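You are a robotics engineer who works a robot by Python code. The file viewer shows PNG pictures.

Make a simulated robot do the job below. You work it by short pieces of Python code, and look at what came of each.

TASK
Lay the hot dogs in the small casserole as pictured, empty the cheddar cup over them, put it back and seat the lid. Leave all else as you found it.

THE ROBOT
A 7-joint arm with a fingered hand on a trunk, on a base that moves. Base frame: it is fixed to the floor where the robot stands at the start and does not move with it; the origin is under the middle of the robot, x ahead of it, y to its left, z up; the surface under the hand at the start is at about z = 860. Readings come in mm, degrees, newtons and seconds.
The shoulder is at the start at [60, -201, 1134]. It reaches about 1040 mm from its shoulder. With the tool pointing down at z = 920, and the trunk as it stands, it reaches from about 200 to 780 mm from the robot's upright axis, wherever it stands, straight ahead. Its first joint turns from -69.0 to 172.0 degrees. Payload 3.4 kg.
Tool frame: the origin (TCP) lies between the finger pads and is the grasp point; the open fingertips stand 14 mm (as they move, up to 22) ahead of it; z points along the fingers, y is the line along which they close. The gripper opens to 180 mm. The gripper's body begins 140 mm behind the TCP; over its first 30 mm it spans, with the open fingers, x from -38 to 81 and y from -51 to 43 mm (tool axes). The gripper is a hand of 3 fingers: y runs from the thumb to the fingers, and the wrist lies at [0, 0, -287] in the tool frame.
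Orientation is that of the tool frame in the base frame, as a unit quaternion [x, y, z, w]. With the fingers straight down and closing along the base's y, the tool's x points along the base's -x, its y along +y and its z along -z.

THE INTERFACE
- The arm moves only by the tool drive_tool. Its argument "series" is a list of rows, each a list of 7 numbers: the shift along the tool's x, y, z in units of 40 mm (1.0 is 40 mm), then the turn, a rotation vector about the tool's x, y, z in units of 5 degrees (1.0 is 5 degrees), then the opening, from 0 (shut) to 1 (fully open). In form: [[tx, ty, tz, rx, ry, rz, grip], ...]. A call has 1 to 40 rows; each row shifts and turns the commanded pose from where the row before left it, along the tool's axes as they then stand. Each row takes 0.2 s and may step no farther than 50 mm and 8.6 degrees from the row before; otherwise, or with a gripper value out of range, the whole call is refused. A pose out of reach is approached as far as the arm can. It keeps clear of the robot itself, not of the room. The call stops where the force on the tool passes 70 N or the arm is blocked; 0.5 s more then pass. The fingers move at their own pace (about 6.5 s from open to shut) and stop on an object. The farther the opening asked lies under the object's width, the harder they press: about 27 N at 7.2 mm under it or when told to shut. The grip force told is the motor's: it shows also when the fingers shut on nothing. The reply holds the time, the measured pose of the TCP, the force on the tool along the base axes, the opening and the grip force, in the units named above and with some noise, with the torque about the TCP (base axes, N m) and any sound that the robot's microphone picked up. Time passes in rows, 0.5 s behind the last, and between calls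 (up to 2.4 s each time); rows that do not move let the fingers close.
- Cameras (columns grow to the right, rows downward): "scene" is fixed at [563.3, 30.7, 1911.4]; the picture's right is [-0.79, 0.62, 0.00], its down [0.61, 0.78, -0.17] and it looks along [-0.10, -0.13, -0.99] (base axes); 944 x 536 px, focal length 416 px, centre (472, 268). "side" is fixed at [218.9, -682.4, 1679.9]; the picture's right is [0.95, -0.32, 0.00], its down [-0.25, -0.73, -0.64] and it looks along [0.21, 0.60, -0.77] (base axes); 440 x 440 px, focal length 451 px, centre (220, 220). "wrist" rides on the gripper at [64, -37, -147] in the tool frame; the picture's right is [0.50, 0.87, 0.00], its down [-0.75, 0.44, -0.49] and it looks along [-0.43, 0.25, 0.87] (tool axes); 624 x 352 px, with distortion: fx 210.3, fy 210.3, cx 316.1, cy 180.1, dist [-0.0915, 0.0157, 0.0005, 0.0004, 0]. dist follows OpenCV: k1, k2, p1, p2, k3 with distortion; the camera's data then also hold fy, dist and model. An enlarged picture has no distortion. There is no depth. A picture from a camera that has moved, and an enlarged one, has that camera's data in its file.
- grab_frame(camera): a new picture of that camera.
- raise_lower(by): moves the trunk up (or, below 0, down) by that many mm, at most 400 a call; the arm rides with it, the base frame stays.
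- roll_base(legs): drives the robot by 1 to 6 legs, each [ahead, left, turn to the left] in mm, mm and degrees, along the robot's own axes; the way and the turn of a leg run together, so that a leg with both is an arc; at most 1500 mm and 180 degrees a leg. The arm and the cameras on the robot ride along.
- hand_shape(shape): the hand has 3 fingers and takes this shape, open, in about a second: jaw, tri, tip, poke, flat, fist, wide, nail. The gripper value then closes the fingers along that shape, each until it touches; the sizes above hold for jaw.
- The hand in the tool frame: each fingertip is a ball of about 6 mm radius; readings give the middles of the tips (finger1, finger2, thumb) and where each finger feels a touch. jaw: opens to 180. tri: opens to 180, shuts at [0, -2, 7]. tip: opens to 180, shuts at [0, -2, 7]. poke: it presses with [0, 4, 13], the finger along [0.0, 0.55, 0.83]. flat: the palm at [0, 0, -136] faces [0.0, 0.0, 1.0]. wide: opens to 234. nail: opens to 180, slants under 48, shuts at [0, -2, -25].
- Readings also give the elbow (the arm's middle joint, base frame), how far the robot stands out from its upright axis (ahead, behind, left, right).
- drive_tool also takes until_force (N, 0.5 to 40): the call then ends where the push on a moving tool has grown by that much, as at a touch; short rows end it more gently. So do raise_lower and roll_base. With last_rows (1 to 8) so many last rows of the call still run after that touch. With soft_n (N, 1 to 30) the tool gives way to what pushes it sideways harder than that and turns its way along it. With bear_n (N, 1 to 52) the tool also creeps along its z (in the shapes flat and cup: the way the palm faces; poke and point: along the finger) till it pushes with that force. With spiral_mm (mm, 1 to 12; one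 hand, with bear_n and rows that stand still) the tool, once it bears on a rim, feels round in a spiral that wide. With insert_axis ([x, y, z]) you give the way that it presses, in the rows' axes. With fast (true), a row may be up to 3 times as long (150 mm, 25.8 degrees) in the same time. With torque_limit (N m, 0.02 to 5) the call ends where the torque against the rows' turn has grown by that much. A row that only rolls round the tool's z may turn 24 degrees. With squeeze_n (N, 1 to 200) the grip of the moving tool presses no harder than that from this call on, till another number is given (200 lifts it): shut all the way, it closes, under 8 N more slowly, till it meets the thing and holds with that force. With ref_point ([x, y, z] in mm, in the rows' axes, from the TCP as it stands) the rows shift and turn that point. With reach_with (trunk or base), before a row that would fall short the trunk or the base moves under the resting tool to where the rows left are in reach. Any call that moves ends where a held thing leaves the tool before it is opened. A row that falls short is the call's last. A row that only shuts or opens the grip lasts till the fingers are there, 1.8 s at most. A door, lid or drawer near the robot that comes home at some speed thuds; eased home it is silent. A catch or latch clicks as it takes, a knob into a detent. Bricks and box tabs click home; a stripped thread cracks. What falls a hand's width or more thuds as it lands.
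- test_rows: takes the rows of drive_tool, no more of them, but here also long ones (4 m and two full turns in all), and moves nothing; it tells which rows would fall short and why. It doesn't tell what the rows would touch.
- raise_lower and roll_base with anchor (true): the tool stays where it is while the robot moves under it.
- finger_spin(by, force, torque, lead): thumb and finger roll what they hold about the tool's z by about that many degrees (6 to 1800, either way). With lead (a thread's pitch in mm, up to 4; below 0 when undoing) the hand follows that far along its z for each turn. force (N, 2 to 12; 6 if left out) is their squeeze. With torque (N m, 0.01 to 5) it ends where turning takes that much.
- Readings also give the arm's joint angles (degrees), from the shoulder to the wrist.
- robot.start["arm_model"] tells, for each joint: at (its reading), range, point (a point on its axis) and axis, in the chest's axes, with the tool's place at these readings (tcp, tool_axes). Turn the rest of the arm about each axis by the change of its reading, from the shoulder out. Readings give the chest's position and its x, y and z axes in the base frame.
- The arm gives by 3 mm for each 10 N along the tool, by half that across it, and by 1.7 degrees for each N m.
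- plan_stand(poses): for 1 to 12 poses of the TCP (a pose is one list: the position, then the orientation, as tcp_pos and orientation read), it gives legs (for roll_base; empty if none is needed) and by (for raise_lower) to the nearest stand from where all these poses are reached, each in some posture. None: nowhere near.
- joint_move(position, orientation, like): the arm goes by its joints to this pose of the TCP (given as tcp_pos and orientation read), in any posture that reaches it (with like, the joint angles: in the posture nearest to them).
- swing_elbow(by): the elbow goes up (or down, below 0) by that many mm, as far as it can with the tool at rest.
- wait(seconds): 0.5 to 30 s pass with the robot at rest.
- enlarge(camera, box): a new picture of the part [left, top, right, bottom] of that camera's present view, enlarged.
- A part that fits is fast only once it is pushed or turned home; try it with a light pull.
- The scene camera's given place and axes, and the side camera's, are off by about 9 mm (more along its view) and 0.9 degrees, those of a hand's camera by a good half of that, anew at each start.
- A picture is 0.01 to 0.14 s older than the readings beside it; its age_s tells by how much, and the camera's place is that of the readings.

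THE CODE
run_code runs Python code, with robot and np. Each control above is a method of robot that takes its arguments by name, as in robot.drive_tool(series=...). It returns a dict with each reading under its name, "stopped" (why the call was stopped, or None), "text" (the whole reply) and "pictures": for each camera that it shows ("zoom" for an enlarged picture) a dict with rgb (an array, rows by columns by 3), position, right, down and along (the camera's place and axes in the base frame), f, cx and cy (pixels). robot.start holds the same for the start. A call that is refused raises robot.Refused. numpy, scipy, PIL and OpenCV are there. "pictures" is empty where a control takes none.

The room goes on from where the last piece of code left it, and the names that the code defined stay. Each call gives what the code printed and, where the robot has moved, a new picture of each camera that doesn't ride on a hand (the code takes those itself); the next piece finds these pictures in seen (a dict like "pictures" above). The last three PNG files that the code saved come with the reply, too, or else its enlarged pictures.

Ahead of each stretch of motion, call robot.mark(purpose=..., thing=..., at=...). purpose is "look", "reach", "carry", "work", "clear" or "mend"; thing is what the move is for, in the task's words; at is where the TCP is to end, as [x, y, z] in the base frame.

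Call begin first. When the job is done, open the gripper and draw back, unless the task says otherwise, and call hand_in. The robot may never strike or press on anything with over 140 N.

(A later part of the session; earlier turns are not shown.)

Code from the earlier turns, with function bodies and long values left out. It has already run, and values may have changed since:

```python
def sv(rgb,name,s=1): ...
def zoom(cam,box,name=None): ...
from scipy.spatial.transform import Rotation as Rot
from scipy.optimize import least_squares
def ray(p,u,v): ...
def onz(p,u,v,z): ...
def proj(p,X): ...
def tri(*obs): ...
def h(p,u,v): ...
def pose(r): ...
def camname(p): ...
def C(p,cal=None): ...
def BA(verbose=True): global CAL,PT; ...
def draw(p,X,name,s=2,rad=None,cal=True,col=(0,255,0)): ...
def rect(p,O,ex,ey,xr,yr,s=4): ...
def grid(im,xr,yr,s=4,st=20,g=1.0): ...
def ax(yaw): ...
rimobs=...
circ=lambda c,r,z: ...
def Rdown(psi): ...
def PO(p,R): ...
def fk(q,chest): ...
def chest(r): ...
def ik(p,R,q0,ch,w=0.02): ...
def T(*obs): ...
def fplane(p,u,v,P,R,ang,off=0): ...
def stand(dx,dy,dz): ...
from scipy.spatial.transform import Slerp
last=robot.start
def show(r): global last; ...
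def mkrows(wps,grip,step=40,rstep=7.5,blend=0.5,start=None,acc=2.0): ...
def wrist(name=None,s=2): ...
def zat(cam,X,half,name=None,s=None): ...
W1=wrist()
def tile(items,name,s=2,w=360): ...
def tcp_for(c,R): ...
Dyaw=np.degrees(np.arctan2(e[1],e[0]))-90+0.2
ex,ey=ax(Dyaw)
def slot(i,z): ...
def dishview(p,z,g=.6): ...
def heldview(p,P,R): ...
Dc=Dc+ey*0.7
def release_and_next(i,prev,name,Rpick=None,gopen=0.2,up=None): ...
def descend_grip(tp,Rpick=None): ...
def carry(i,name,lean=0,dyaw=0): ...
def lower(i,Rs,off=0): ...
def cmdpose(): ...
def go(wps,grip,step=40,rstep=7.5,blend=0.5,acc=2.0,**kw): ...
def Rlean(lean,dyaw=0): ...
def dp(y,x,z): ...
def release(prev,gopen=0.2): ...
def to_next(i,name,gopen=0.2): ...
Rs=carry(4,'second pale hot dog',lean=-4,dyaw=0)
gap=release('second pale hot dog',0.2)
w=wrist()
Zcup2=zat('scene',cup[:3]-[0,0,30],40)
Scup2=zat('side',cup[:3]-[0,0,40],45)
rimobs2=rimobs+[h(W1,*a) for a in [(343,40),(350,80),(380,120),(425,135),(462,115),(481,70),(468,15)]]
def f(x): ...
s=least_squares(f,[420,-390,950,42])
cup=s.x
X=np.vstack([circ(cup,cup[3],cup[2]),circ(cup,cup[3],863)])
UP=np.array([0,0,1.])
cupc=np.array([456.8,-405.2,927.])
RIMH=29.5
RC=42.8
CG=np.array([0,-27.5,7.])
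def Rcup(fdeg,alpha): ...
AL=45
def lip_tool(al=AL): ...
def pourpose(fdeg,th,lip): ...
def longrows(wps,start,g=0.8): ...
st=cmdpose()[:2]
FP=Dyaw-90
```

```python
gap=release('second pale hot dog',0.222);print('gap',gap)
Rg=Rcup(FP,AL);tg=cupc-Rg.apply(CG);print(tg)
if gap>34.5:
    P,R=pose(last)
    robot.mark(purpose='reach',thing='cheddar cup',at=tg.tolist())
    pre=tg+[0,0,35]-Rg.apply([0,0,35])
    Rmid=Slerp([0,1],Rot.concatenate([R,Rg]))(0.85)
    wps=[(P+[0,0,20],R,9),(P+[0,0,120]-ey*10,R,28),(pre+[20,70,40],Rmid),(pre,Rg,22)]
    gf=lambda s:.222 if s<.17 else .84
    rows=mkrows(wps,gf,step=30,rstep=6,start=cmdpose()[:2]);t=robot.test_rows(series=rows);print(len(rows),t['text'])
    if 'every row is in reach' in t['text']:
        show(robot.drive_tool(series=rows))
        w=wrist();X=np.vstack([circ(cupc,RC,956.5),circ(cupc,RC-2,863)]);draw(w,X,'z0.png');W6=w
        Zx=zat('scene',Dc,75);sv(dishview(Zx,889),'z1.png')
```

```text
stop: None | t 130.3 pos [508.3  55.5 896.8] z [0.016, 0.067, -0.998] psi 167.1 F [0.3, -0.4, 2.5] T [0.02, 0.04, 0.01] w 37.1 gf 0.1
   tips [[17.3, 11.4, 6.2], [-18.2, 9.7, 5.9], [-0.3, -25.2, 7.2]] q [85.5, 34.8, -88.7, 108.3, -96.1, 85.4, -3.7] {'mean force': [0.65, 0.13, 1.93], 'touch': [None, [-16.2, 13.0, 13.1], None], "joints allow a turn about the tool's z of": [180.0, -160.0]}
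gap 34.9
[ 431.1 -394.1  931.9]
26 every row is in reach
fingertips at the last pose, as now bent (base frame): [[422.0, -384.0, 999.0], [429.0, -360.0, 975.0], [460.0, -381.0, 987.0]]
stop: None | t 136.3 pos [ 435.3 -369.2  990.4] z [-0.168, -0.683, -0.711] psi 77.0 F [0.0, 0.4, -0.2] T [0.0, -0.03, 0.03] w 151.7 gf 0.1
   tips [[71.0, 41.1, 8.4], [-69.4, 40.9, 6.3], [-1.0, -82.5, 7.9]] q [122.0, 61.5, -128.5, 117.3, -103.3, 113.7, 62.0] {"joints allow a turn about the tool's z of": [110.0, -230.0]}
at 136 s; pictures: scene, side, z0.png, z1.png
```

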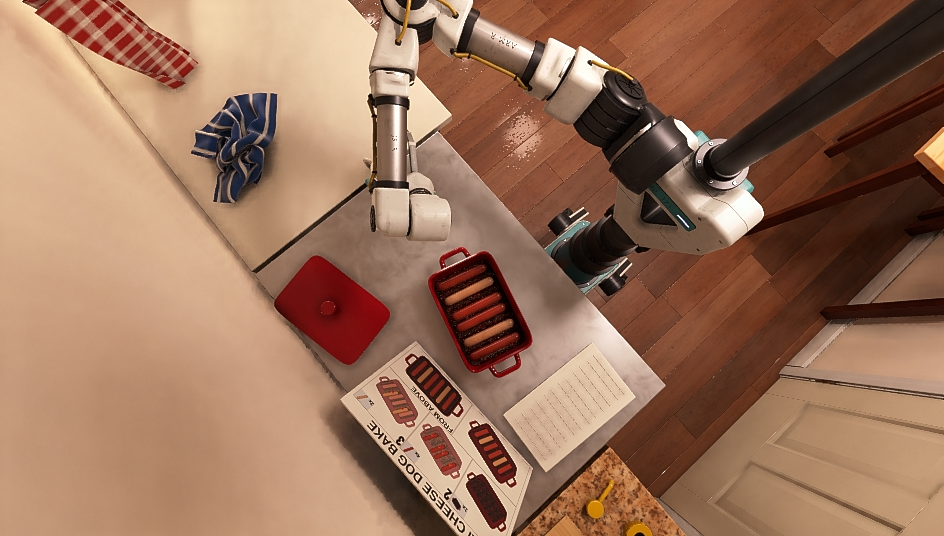

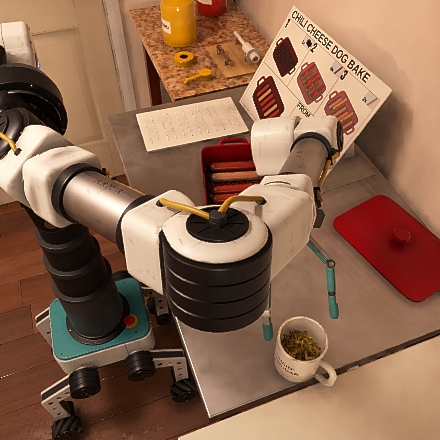

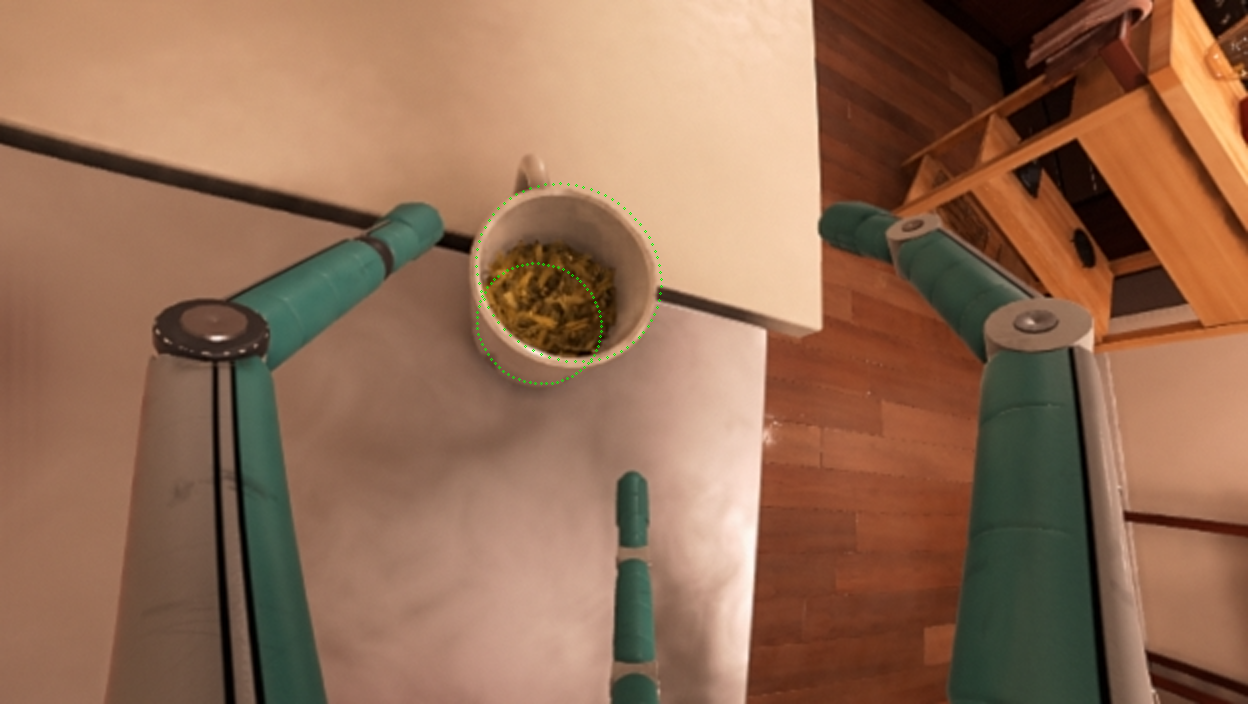

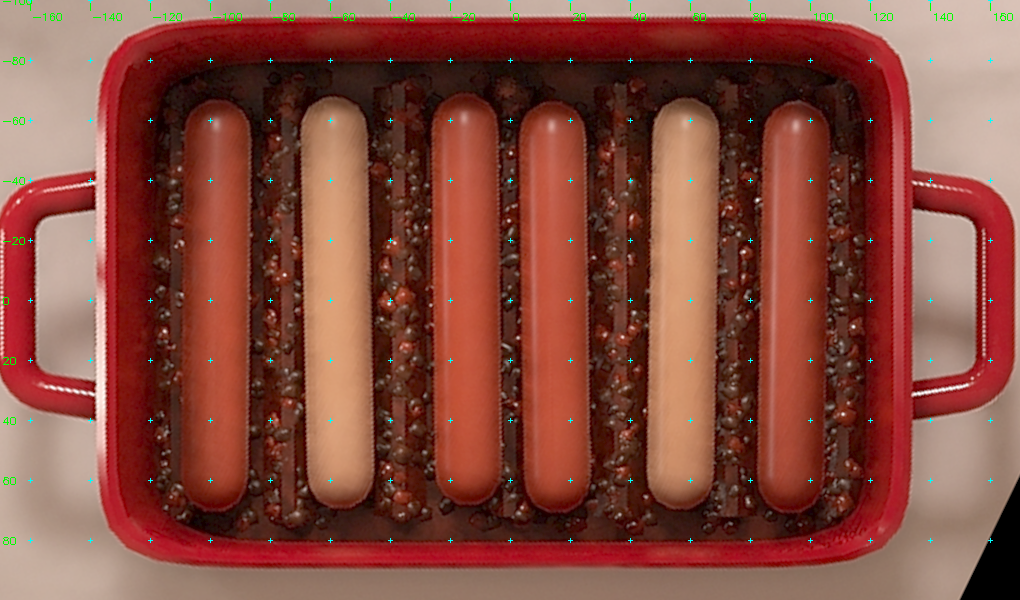

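```python
cupc=np.array([458.1,-405.0,927.]);tg=cupc-Rg.apply(CG)
robot.mark(purpose='reach',thing='cheddar cup',at=tg.tolist())
r=go([(tg+[0,0,20],Rg),(tg,Rg,4)],0.84,step=7,until_force=2.5)
if not r['stopped']:
    show(robot.drive_tool(series=[[0,0,0,0,0,0,0.62]],squeeze_n=16))
w=wrist();X=np.vstack([circ(cupc,RC,956.5),circ(cupc,RC-2,863)]);draw(w,X,'z0.png')
zat('side',cupc,55,'z1.png');
```

```text
stop: None | t 140.2 pos [ 433.2 -393.4  931.4] z [-0.168, -0.683, -0.711] psi 77.0 F [0.6, 0.1, -0.1] T [0.01, -0.04, -0.01] w 151.7 gf 0.0
   tips [[71.0, 41.1, 8.4], [-69.4, 40.9, 6.3], [-1.0, -82.5, 7.9]] q [116.7, 63.1, -132.0, 115.5, -109.3, 107.6, 62.3] {"joints allow a turn about the tool's z of": [110.0, -230.0]}
stop: None | t 142.0 pos [ 433.  -393.4  931.3] z [-0.168, -0.683, -0.711] psi 77.0 F [-0.4, 0.3, -0.6] T [-0.03, 0.03, 0.04] w 112.4 gf 0.1
   tips [[53.8, 31.6, 7.1], [-53.7, 31.0, 6.7], [-0.8, -62.0, 7.3]] q [116.7, 63.1, -132.0, 115.6, -109.3, 107.6, 62.3] {'mean force': [0.53, 0.03, 0.08], "joints allow a turn about the tool's z of": [110.0, -230.0]}
at 143 s; pictures: scene, side, z0.png, z1.png
```

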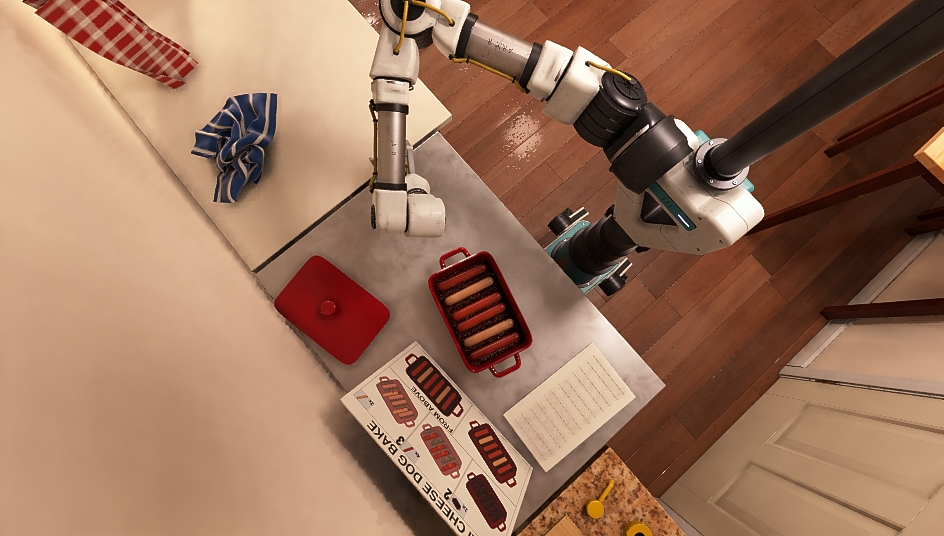

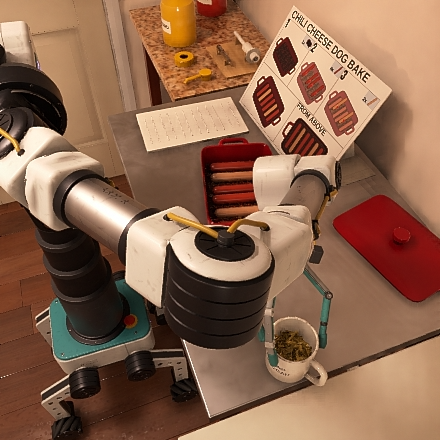

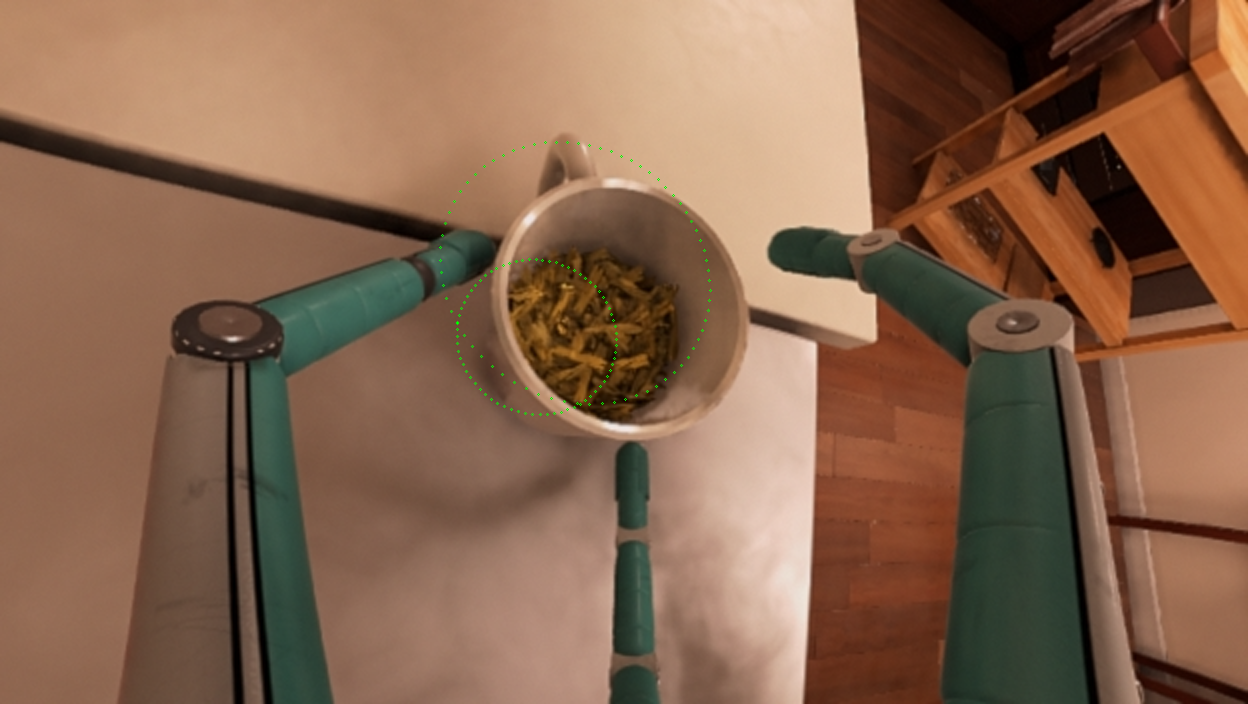

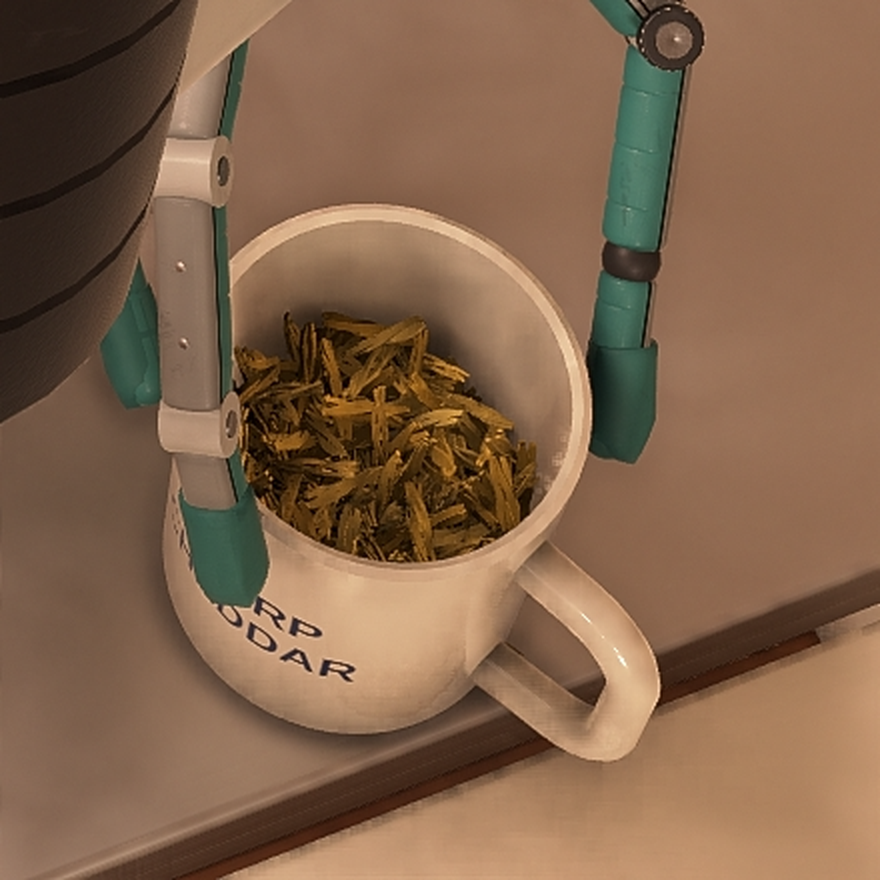

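```python
W7=w;S7=zat('side',cupc,55)
ro=[h(W7,*a) for a in [(492,275),(510,215),(560,184),(610,177),(680,200),(730,255),(749,320),(730,390),(680,430),(630,440),(560,415),(510,350)]]+[h(S7,*a) for a in [(360,203),(470,230),(560,310),(593,410),(570,510),(500,565),(410,582),(320,560),(270,228)]]
def fitrim(ro,x0):
    def f(x):
        n=np.array([x[3],x[4],1.]);n/=np.linalg.norm(n);out=[]
        for o_ in ro:
            o,d=ray(C(o_[0]),o_[1],o_[2]);X=o+d*((x[:3]-o)@n)/(d@n);out.append(np.linalg.norm(X-x[:3])-RC)
        return out
    s=least_squares(f,[*x0,0,0]);return s.x,s.fun
x,fu=fitrim(ro,[444,-398,957]);print(x[:3],np.degrees(x[3:]),fu)
def f(x): return [np.linalg.norm(onz(C(o[0]),o[1],o[2],x[2])[:2]-x[:2])-x[3] for o in ro]
s=least_squares(f,[440,-390,950,42]);print(s.x,s.fun)
P,R=pose(last);print(R.inv().apply(np.r_[s.x[:2],927]-P))
for nm,uv in {'pip':(1017,321),'dip':(872,241)}.items(): print(nm,fplane(*h(W7,*uv),P,R,30,-10.7))
```

```text
[ 443.2 -399.6  956.3] [ 2.8 -2.9] [-0.6  1.2 -0.1 -0.3 -0.  -0.3  0.7  1.9  2.4  2.8  1.6 -1.2 -0.9 -0.4  0.9  1.6  2.5  1.3  0.5  0.1 -1.2]
[ 442.1 -399.1  954.7   43.9] [-0.7  0.9 -0.9 -1.4 -0.9 -0.2  1.1  1.5  0.9  1.  -0.1 -1.9 -0.6 -0.2  0.7  1.4  2.4  1.  -0.5 -2.  -1.5]
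[ -0.5 -10.2   5.4]
pip [ 74.2 -86.9]
dip [ 74.7 -40.8]
at 146 s; pictures: 241_zoom.png
```

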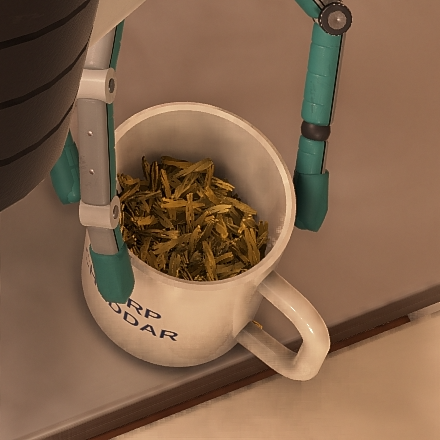

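```python
zat('side',np.array([450,-405,900.]),36,'z0.png');zat('wrist',np.array([450,-405,920.]),85,'z1.png');
```

```text
at 148 s; pictures: z0.png, z1.png
```

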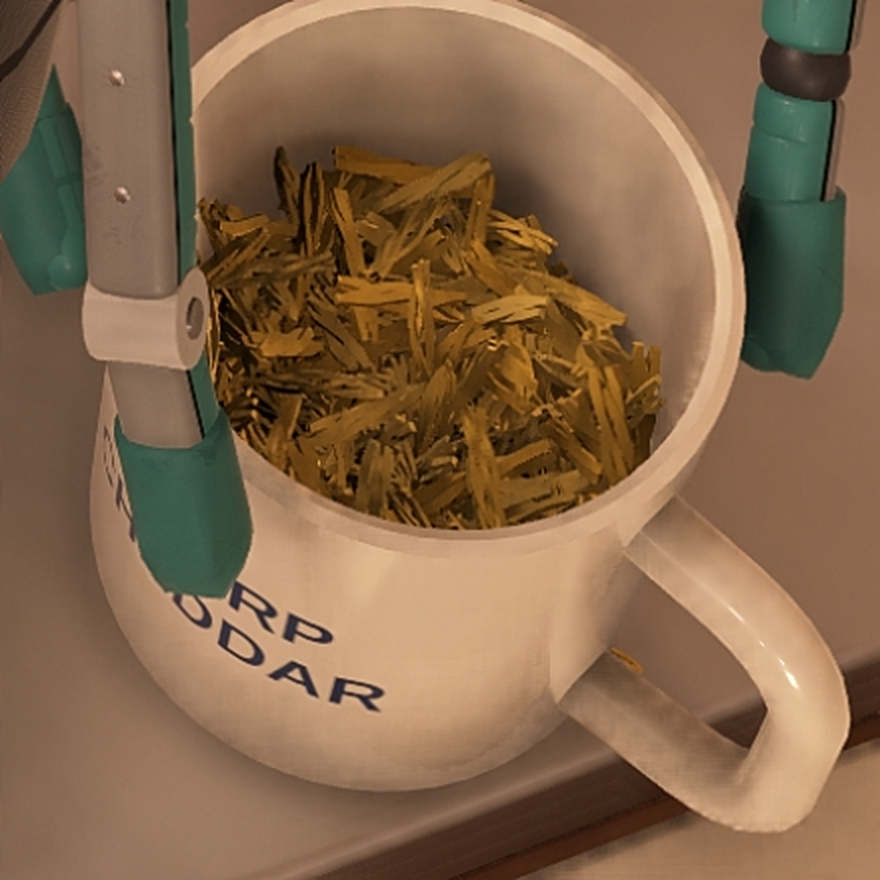

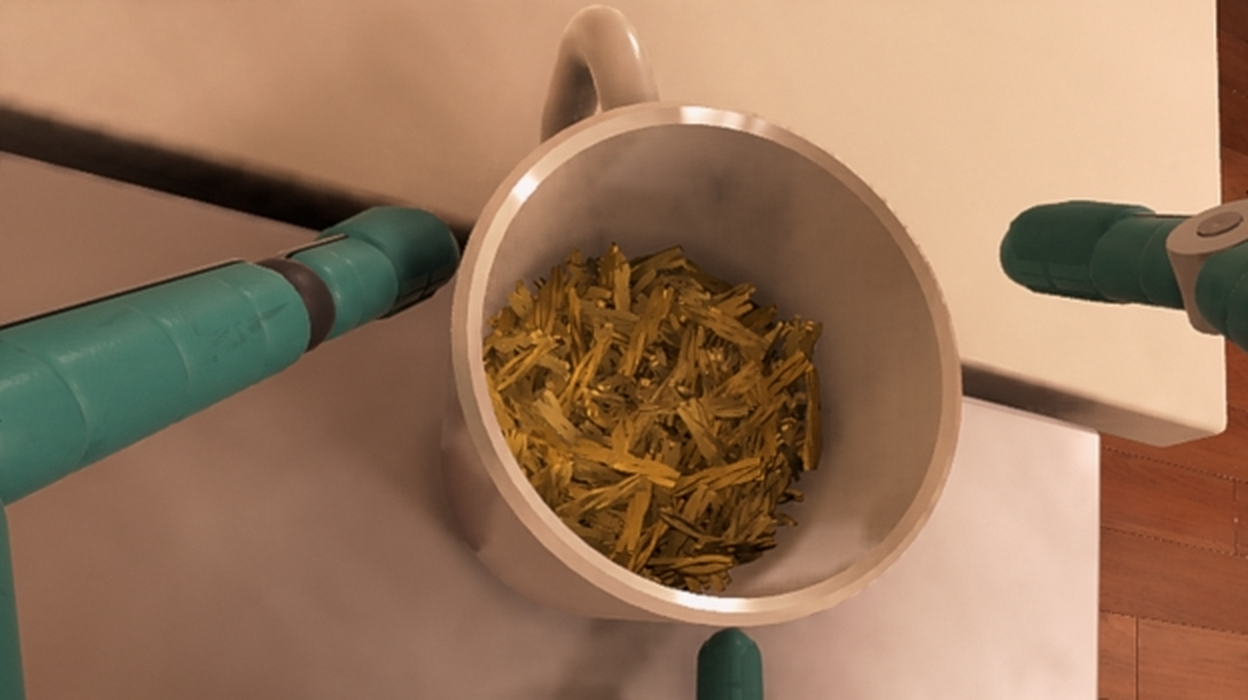

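```python
cup_home=cupc.copy();AL=42
cupc=np.array([442.3,-399.2,917.]);Rg=Rcup(FP,AL);fdir=-ey
tg=cupc+fdir*2.5-Rg.apply([0,-6.7,7])
robot.mark(purpose='reach',thing='cheddar cup',at=tg.tolist())
r=go([(tg,Rg)],0.62,step=4,rstep=2,until_force=2.5)
if not r['stopped']:
    show(robot.drive_tool(series=[[0,0,0,0,0,0,0]],squeeze_n=7.5))
w=wrist();X=np.vstack([circ(cupc,RC,956.5),circ(cupc,RC-2,863)]);draw(w,X,'z0.png')
draw(zat('side',cupc,55),X,'z1.png')
```

```text
stop: None | t 149.0 pos [ 435.9 -394.6  925.4] z [-0.156, -0.648, -0.745] psi 76.9 F [0.0, -0.2, -0.6] T [0.01, -0.02, 0.03] w 112.3 gf 0.0
   tips [[53.8, 31.6, 7.1], [-53.7, 31.0, 6.7], [-0.8, -62.0, 7.3]] q [116.8, 65.1, -131.5, 115.0, -109.5, 105.3, 60.4] {"joints allow a turn about the tool's z of": [110.0, -230.0]}
stop: None | t 150.6 pos [ 435.5 -394.4  924.9] z [-0.153, -0.647, -0.747] psi 76.9 F [0.3, -1.3, -0.1] T [0.09, -0.03, -0.01] w 89.8 gf 7.5
   tips [[41.9, 26.5, 7.4], [-44.3, 25.4, 7.2], [0.1, -52.9, 7.2]] q [116.9, 65.3, -131.5, 115.1, -109.5, 105.2, 60.3] {'mean force': [0.04, -0.02, -0.12], 'touch': [[41.4, 23.2, 1.9], [-41.7, 23.1, 8.7], [-1.3, -49.5, 6.2]], "joints allow a turn about the tool's z of": [110.0, -230.0]}
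at 151 s; pictures: scene, side, z0.png, z1.png
```

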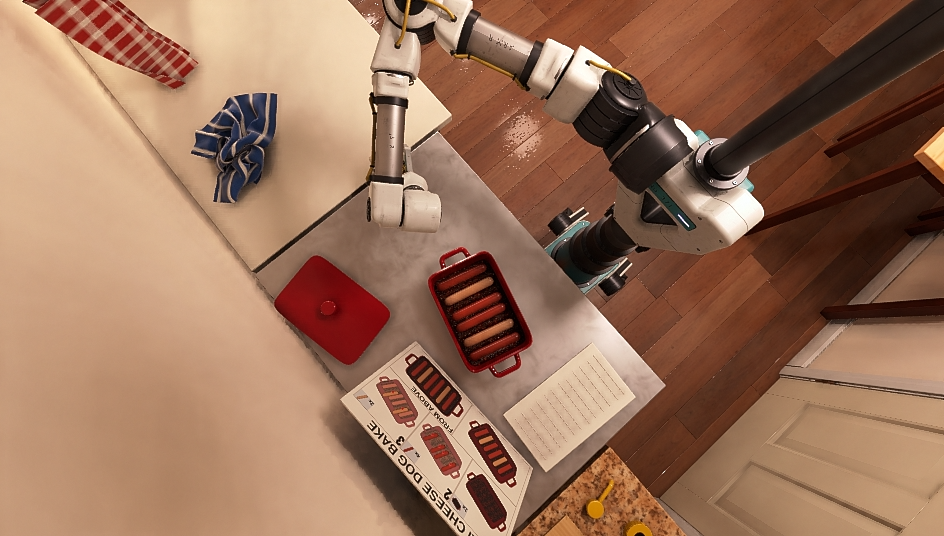

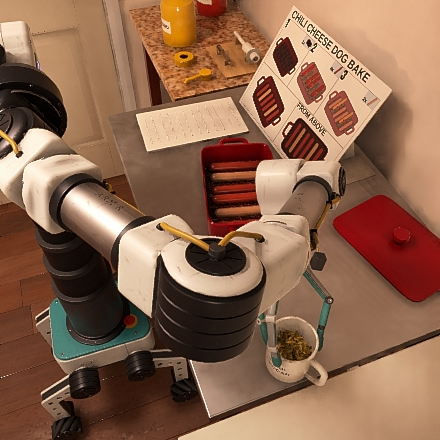

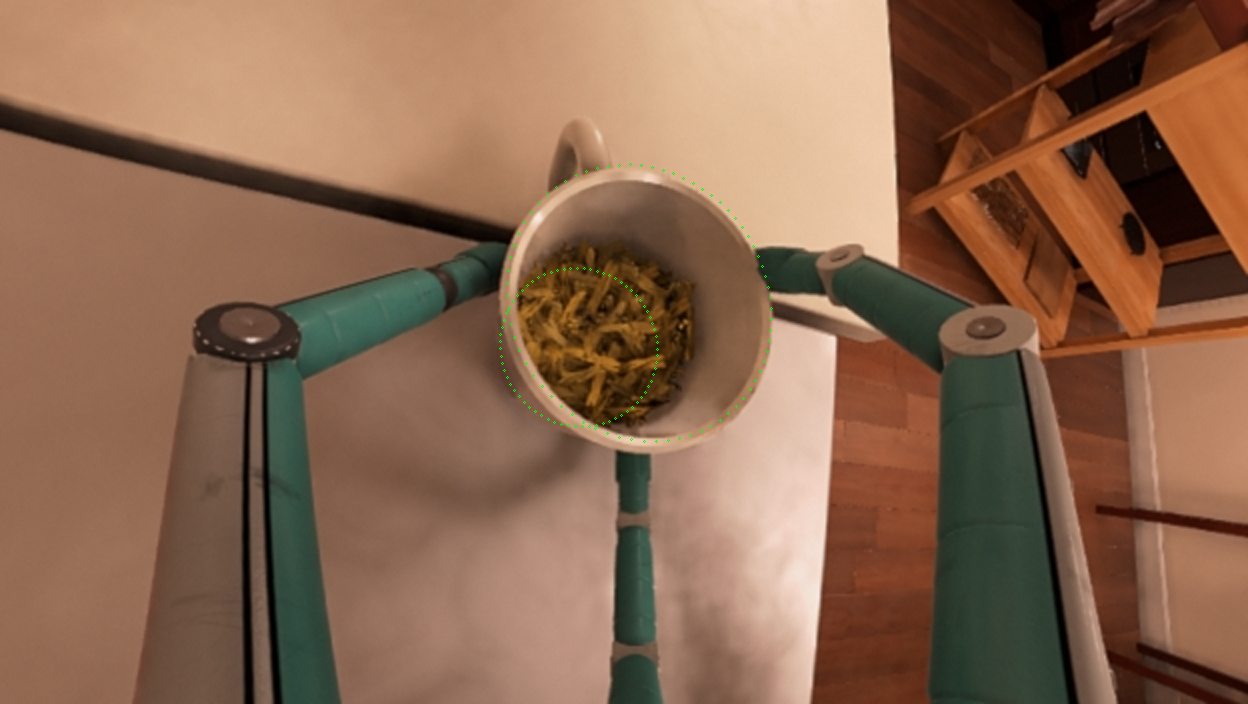

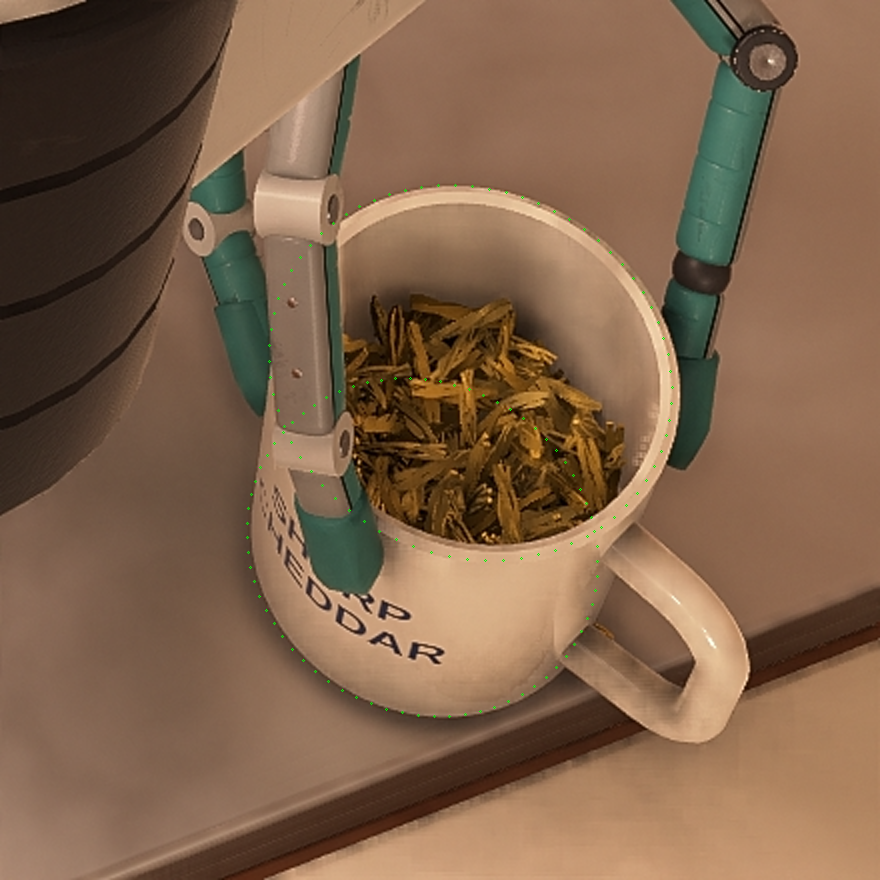

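```python
Pg,Rg_m=pose(last);Wg=w
def rimtool(w,P,R):
    # fit rim circle in the tool frame from the picture's edges
    return None
RIMT=Rg_m.inv().apply(np.vstack([circ(cupc+ey*2,RC,956.5),circ(cupc+ey*2,RC-2,863)])-Pg)
robot.mark(purpose='carry',thing='cheddar cup',at=dp(60,0,1000).tolist())
r=go([(tg+[0,0,30],Rg)],0,step=6,squeeze_n=13)
P,R=pose(last);w=wrist();draw(w,P+R.apply(RIMT),'z0.png');draw(zat('side',P,55),P+R.apply(RIMT),'z1.png')
```

```text
stop: None | t 152.4 pos [ 435.9 -395.9  951.5] z [-0.157, -0.65, -0.743] psi 76.8 F [-0.3, 0.7, -3.2] T [0.03, 0.06, 0.03] w 86.8 gf 13.0
   tips [[39.6, 24.7, 7.4], [-40.7, 24.8, 7.6], [0.1, -52.9, 7.2]] q [119.8, 66.2, -130.1, 116.1, -108.3, 108.8, 58.5] {'touch': [[39.5, 21.9, 3.1], [-39.3, 23.3, 7.8], [-1.4, -49.9, 6.6]], "joints allow a turn about the tool's z of": [110.0, -230.0]}
at 152 s; pictures: scene, side, z0.png, z1.png
```

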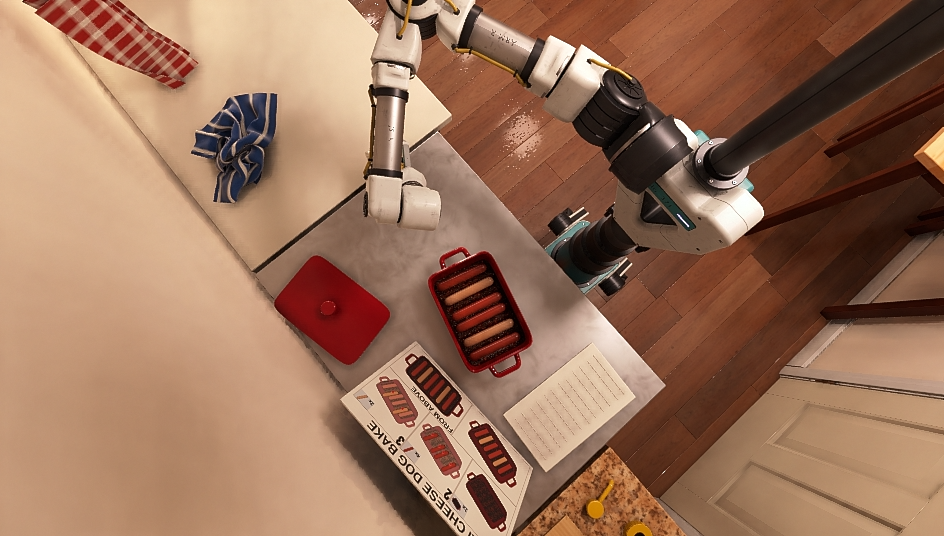

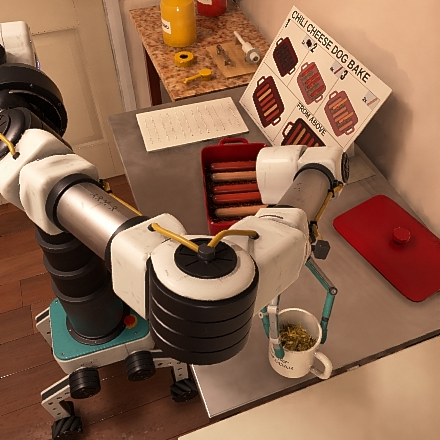

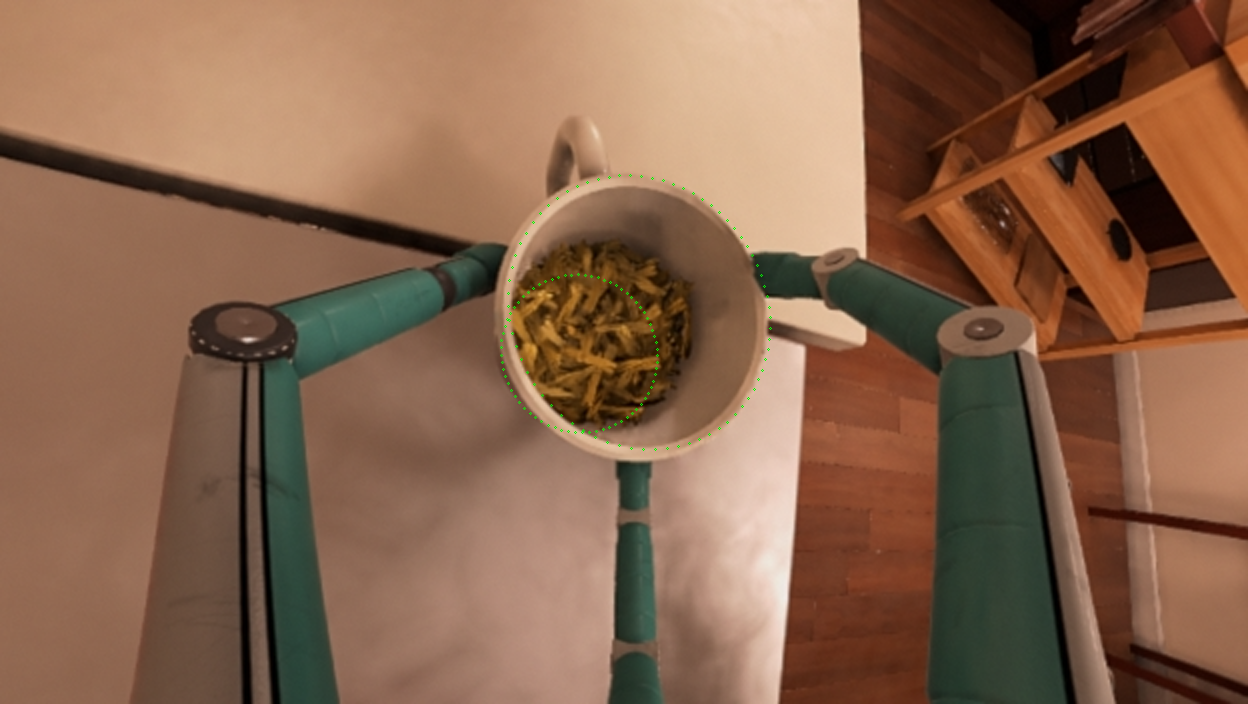

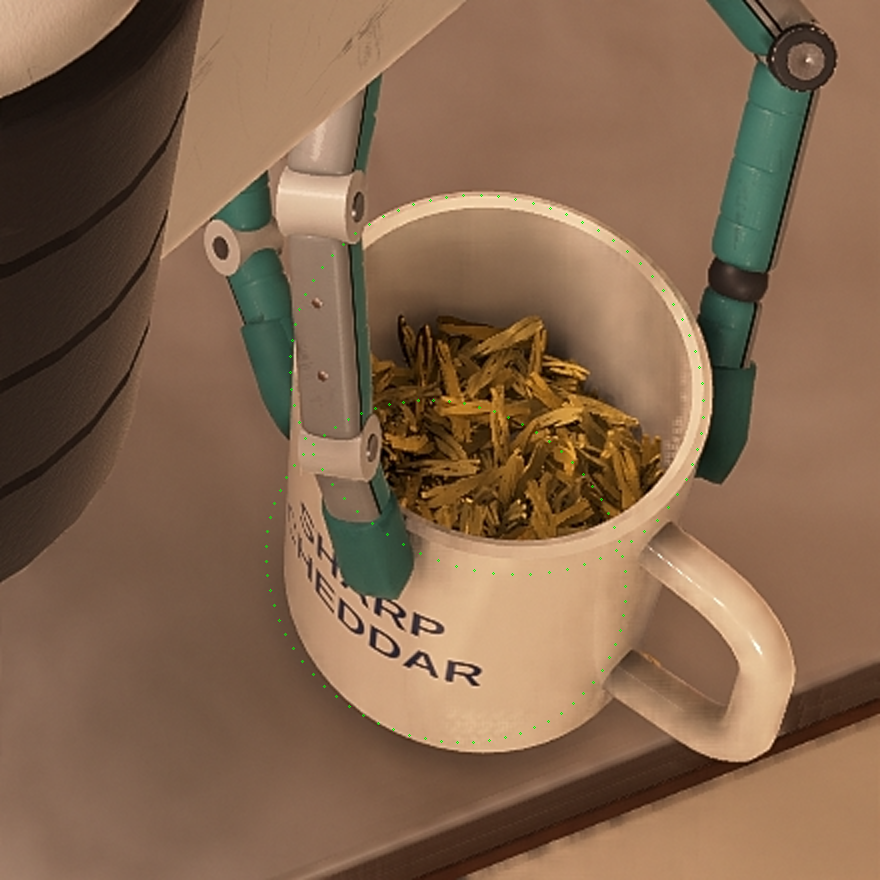

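```python
AL=37;CG=np.array([-2.5,-7.,5.]);RIMH=39.5
def lip_tool(): 
    R=Rcup(0,AL);return CG+R.inv().apply([RC,0,RIMH])
def body_pts():
    R=Rcup(0,AL);a=np.radians(np.arange(0,360,20));L=[]
    for z in np.linspace(RIMH-94,RIMH,10): L+= [(*(CG+R.inv().apply([RC*np.cos(t),RC*np.sin(t),z])),0) for t in a]
    for az in (30,42):
        for rr,z in [(55,-14),(68,-20),(75,-38),(68,-56),(55,-62)]: L.append((*(CG+R.inv().apply([rr*np.cos(np.radians(az)),rr*np.sin(np.radians(az)),RIMH+z])),6))
    for an in (30,150,270):
        c,s_=np.cos(np.radians(an)),np.sin(np.radians(an));K=np.array([(50,7),(67,-39),(71,-85),(33,-142)])
        for i in range(3):
            for u in np.linspace(0,1,5): k=K[i]*(1-u)+K[i+1]*u;L.append((k[0]*c,k[0]*s_,k[1],11))
    L+=[(68,-39,-155,22),(0,0,-160,55),(0,0,-200,50),(0,0,-250,60),(0,0,-287,85)]
    return np.array(L)
def clearance(p,R,B):
    X=p+R.apply(B[:,:3]);y=(X-Dc)@ey;x=(X-Dc)@ex;z=X[:,2]
    dw=np.abs(np.maximum(np.abs(y)-127,np.abs(x)-85))-3
    d1=np.hypot(np.maximum(dw,0),np.maximum(z-932,0))
    d2=np.sqrt(np.maximum(np.abs(y)-163,0)**2+np.maximum(127-np.abs(y),0)**2+np.maximum(np.abs(x)-42,0)**2+np.maximum(z-926,0)**2)
    d3=np.where((np.abs(y)<127)&(np.abs(x)<85),z-912,z-863)
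    return (np.minimum(np.minimum(d1,d2),d3)-B[:,3]).min()
def lipz(th,y,cl=12):
    B=body_pts()
    for z in np.arange(1080,940,-2.):
        if clearance(*pourpose(FP,th,dp(y,0,z)),B)<cl: return z+2
    return 942.
for th_,y in [(30,40),(50,80),(65,80),(75,75),(85,60),(95,40),(105,15),(115,-10),(125,-15),(135,-15),(145,-10)]: print(th_,y,lipz(th_,y))
P,R=pose(last)
wps=[(P+[0,0,75]+ey*40,Rcup(FP,AL),18),pourpose(FP,20,dp(-60,0,1040)),pourpose(FP,45,dp(70,0,1015)),pourpose(FP,65,dp(80,0,lipz(65,80)))]
rows=mkrows(wps,0,step=28,rstep=4,start=cmdpose()[:2]);B=body_pts();cl=[round(float(clearance(p,r_,B))) for p,r_ in mkrows.path];print(len(rows),cl)
t=robot.test_rows(series=rows);print(t['text'])
if min(cl)>8 and 'every row is in reach' in t['text']:
    robot.mark(purpose='carry',thing='cheddar cup',at=wps[-1][0].tolist())
    show(robot.drive_tool(series=rows))
def cuplook():
    global w,zs,zc
    P,R=pose(last);Rc=R*Rcup(0,AL).inv();c=P+R.apply(CG)
    X=c+Rc.apply(np.vstack([circ([0,0],RC,RIMH),circ([0,0],RC-2,RIMH-93)]))
    w=wrist();draw(w,X,'z0.png');zs=zat('side',dp(20,0,950),70);draw(zs,X,'z1.png');zc=zat('scene',dp(20,0,930),80);draw(zc,X,'z2.png',s=1.3)
cuplook()
```

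```text
30 40 1006.0
50 80 1000.0
65 80 990.0
75 75 982.0
85 60 970.0
95 40 950.0
105 15 942.0
115 -10 942.0
125 -15 968.0
135 -15 994.0
145 -10 1020.0
31 [30, 42, 59, 75, 92, 101, 102, 100, 80, 58, 46, 42, 38, 30, 24, 27, 41, 40, 39, 38, 37, 36, 36, 21, 16, 20, 22, 20, 16, 14, 14]
every row is in reach
fingertips at the last pose, as now bent (base frame): [[489.0, 111.0, 990.0], [505.0, 181.0, 1028.0], [572.0, 128.0, 1009.0]]
stop: None | t 159.2 pos [ 520.8  136.3 1016.8] z [0.104, 0.459, -0.882] psi 76.8 F [0.1, 0.3, -3.7] T [-0.08, 0.05, 0.03] w 87.8 gf 13.7
   tips [[40.7, 20.7, 6.7], [-40.7, 22.0, 6.9], [-0.3, -53.9, 7.4]] q [102.8, 40.0, -96.9, 112.9, -80.3, 58.9, 84.5] {'touch': [[40.6, 18.9, 5.6], [-39.1, 18.0, 7.9], [-1.3, -51.9, 6.4]], "joints allow a turn about the tool's z of": [90.0, -250.0]}
at 159 s; pictures: scene, side, z0.png, z1.png, z2.png
```

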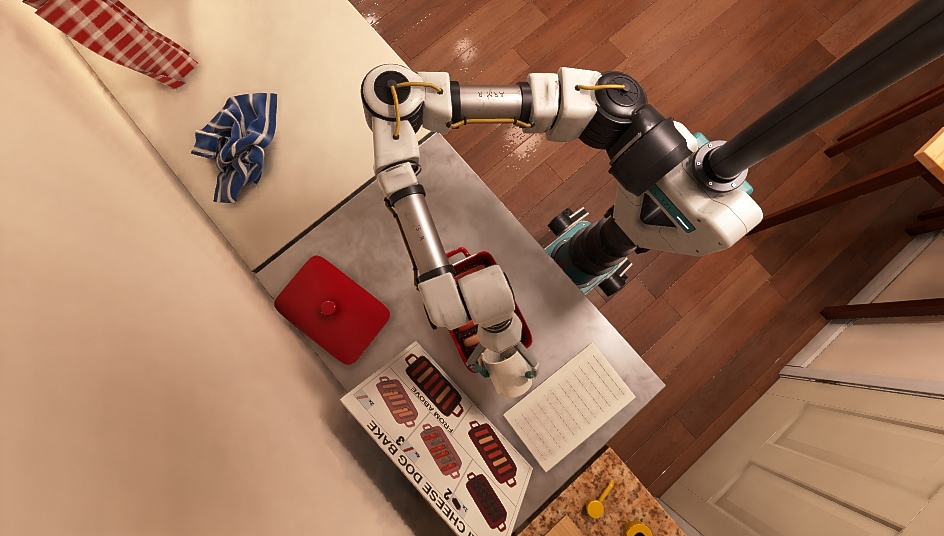

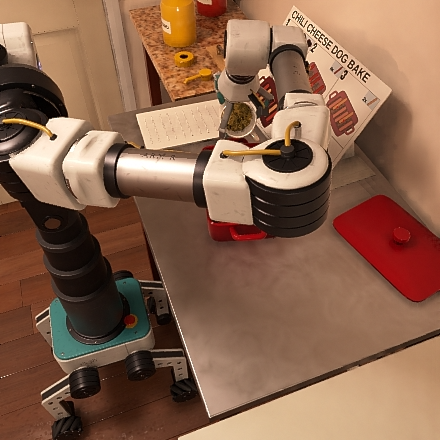

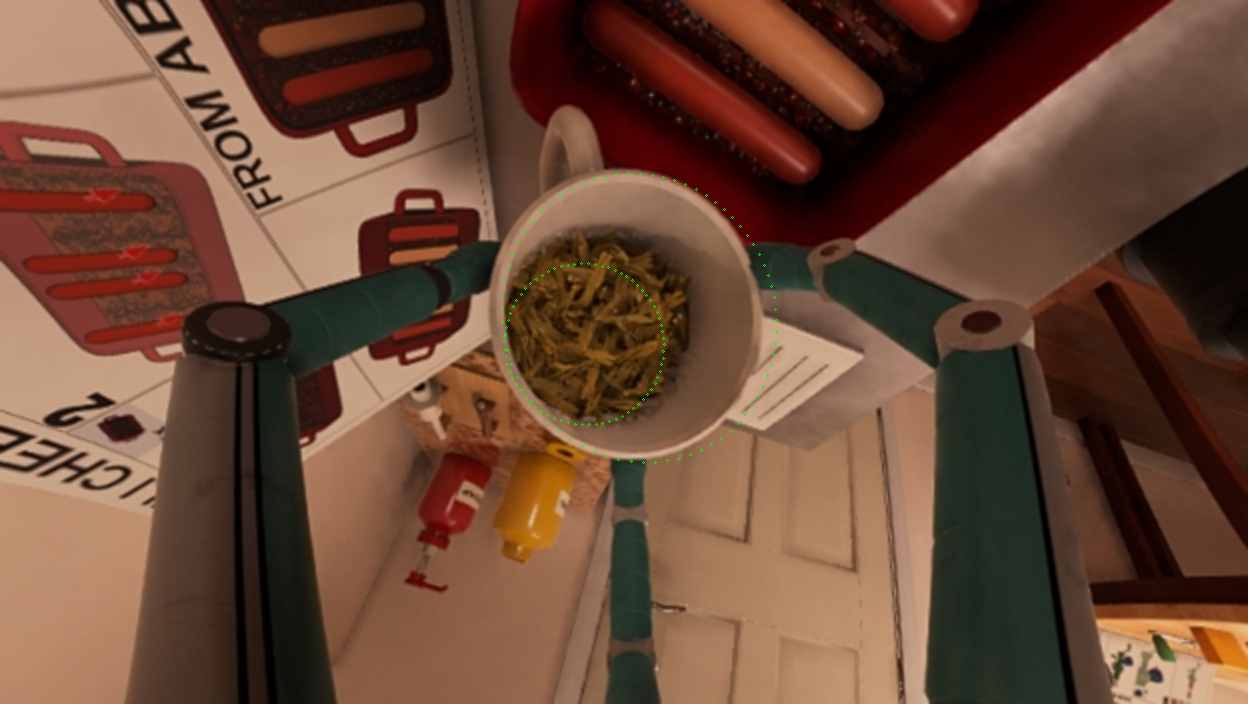

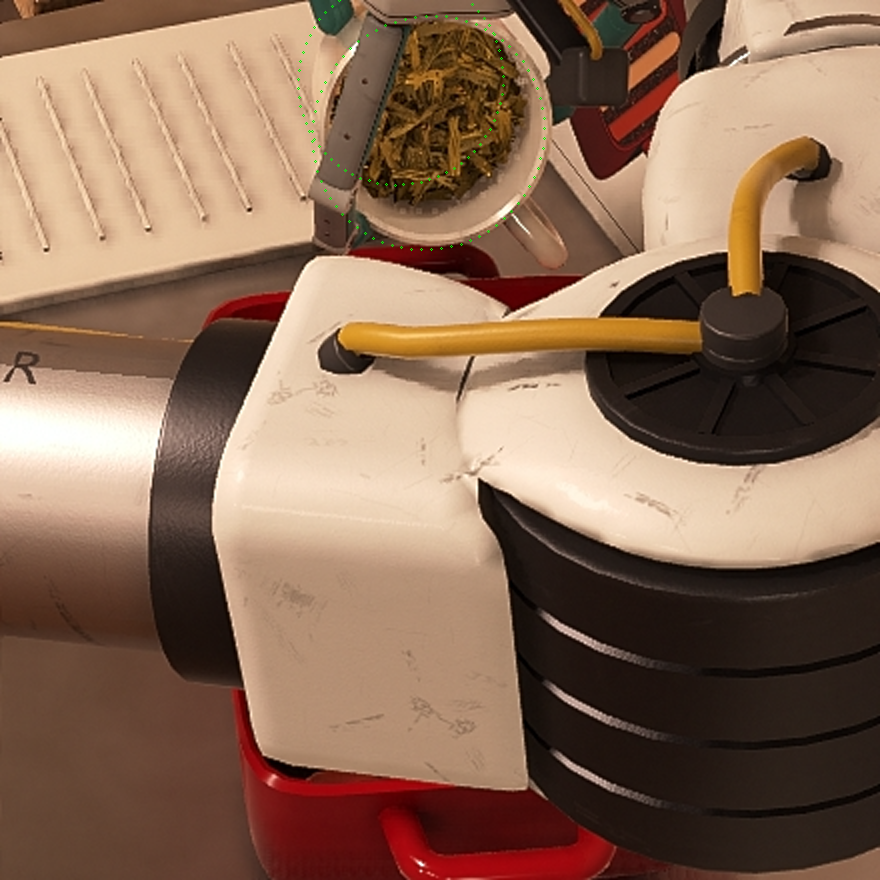

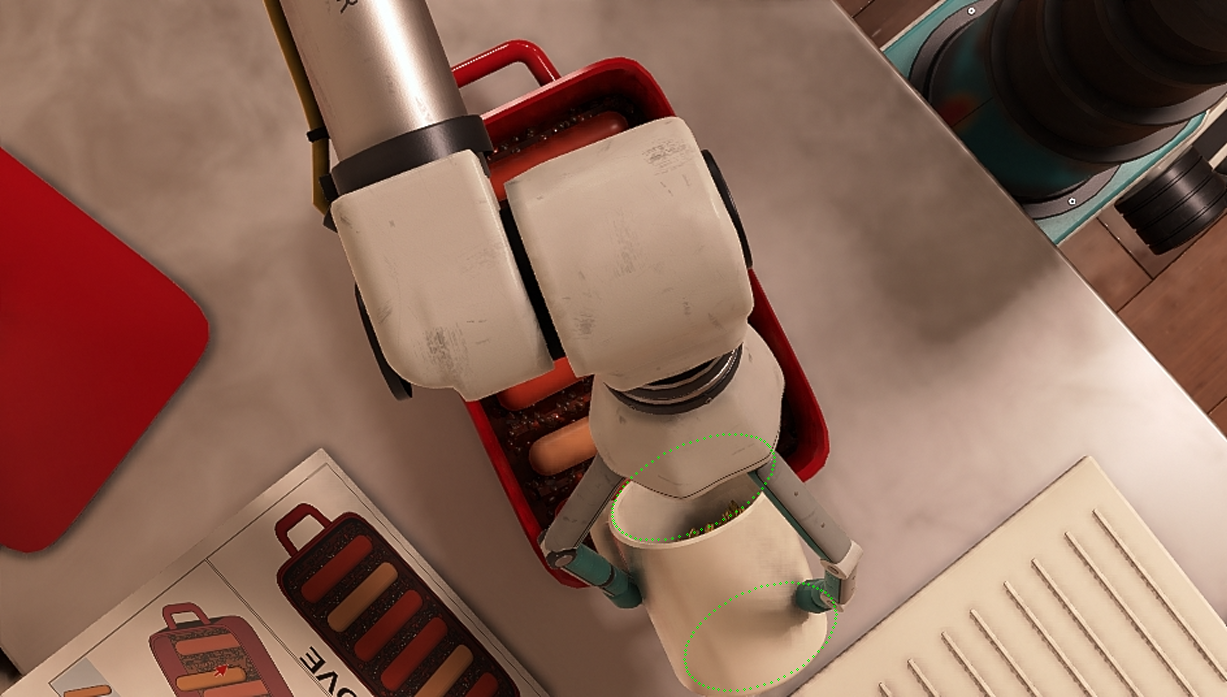

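```python
CG=np.array([-1.5,-10.5,5.])
def pour(seq,rstep=2.5,step=10,purpose='work',**kw):
    wps=[pourpose(FP,t_,dp(y,0,z if z else lipz(t_,y))) for t_,y,z in seq]
    rows=mkrows(wps,0,step=step,rstep=rstep,start=cmdpose()[:2]);B=body_pts();cl=[round(float(clearance(p,r_,B))) for p,r_ in mkrows.path];print(len(rows),cl)
    t=robot.test_rows(series=rows);print(t['text'])
    assert min(cl)>6 and 'every row is in reach' in t['text']
    robot.mark(purpose=purpose,thing='cheddar cup',at=wps[-1][0].tolist())
    return show(robot.drive_tool(series=rows,**kw))
pour([(80,72,None),(92,62,None)])
cuplook()
```

```text
13 [13, 13, 12, 12, 12, 12, 12, 12, 12, 12, 12, 13, 13]
every row is in reach
fingertips at the last pose, as now bent (base frame): [[484.0, 92.0, 972.0], [494.0, 138.0, 1039.0], [564.0, 98.0, 1006.0]]
stop: None | t 163.3 pos [ 509.5  105.3 1010.3] z [0.183, 0.799, -0.573] psi 76.9 F [0.0, -0.2, -3.0] T [-0.11, 0.03, -0.02] w 87.8 gf 13.2
   tips [[42.3, 20.7, 7.4], [-41.4, 20.6, 7.1], [-0.3, -53.9, 7.4]] q [83.1, 62.3, -93.3, 122.4, -74.1, 31.5, 58.0] {'touch': [[40.3, 16.9, 5.0], [-38.5, 19.1, 8.5], [-1.5, -51.8, 5.5]], "joints allow a turn about the tool's z of": [170.0, -230.0]}
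at 163 s; pictures: scene, side, z0.png, z1.png, z2.png
```

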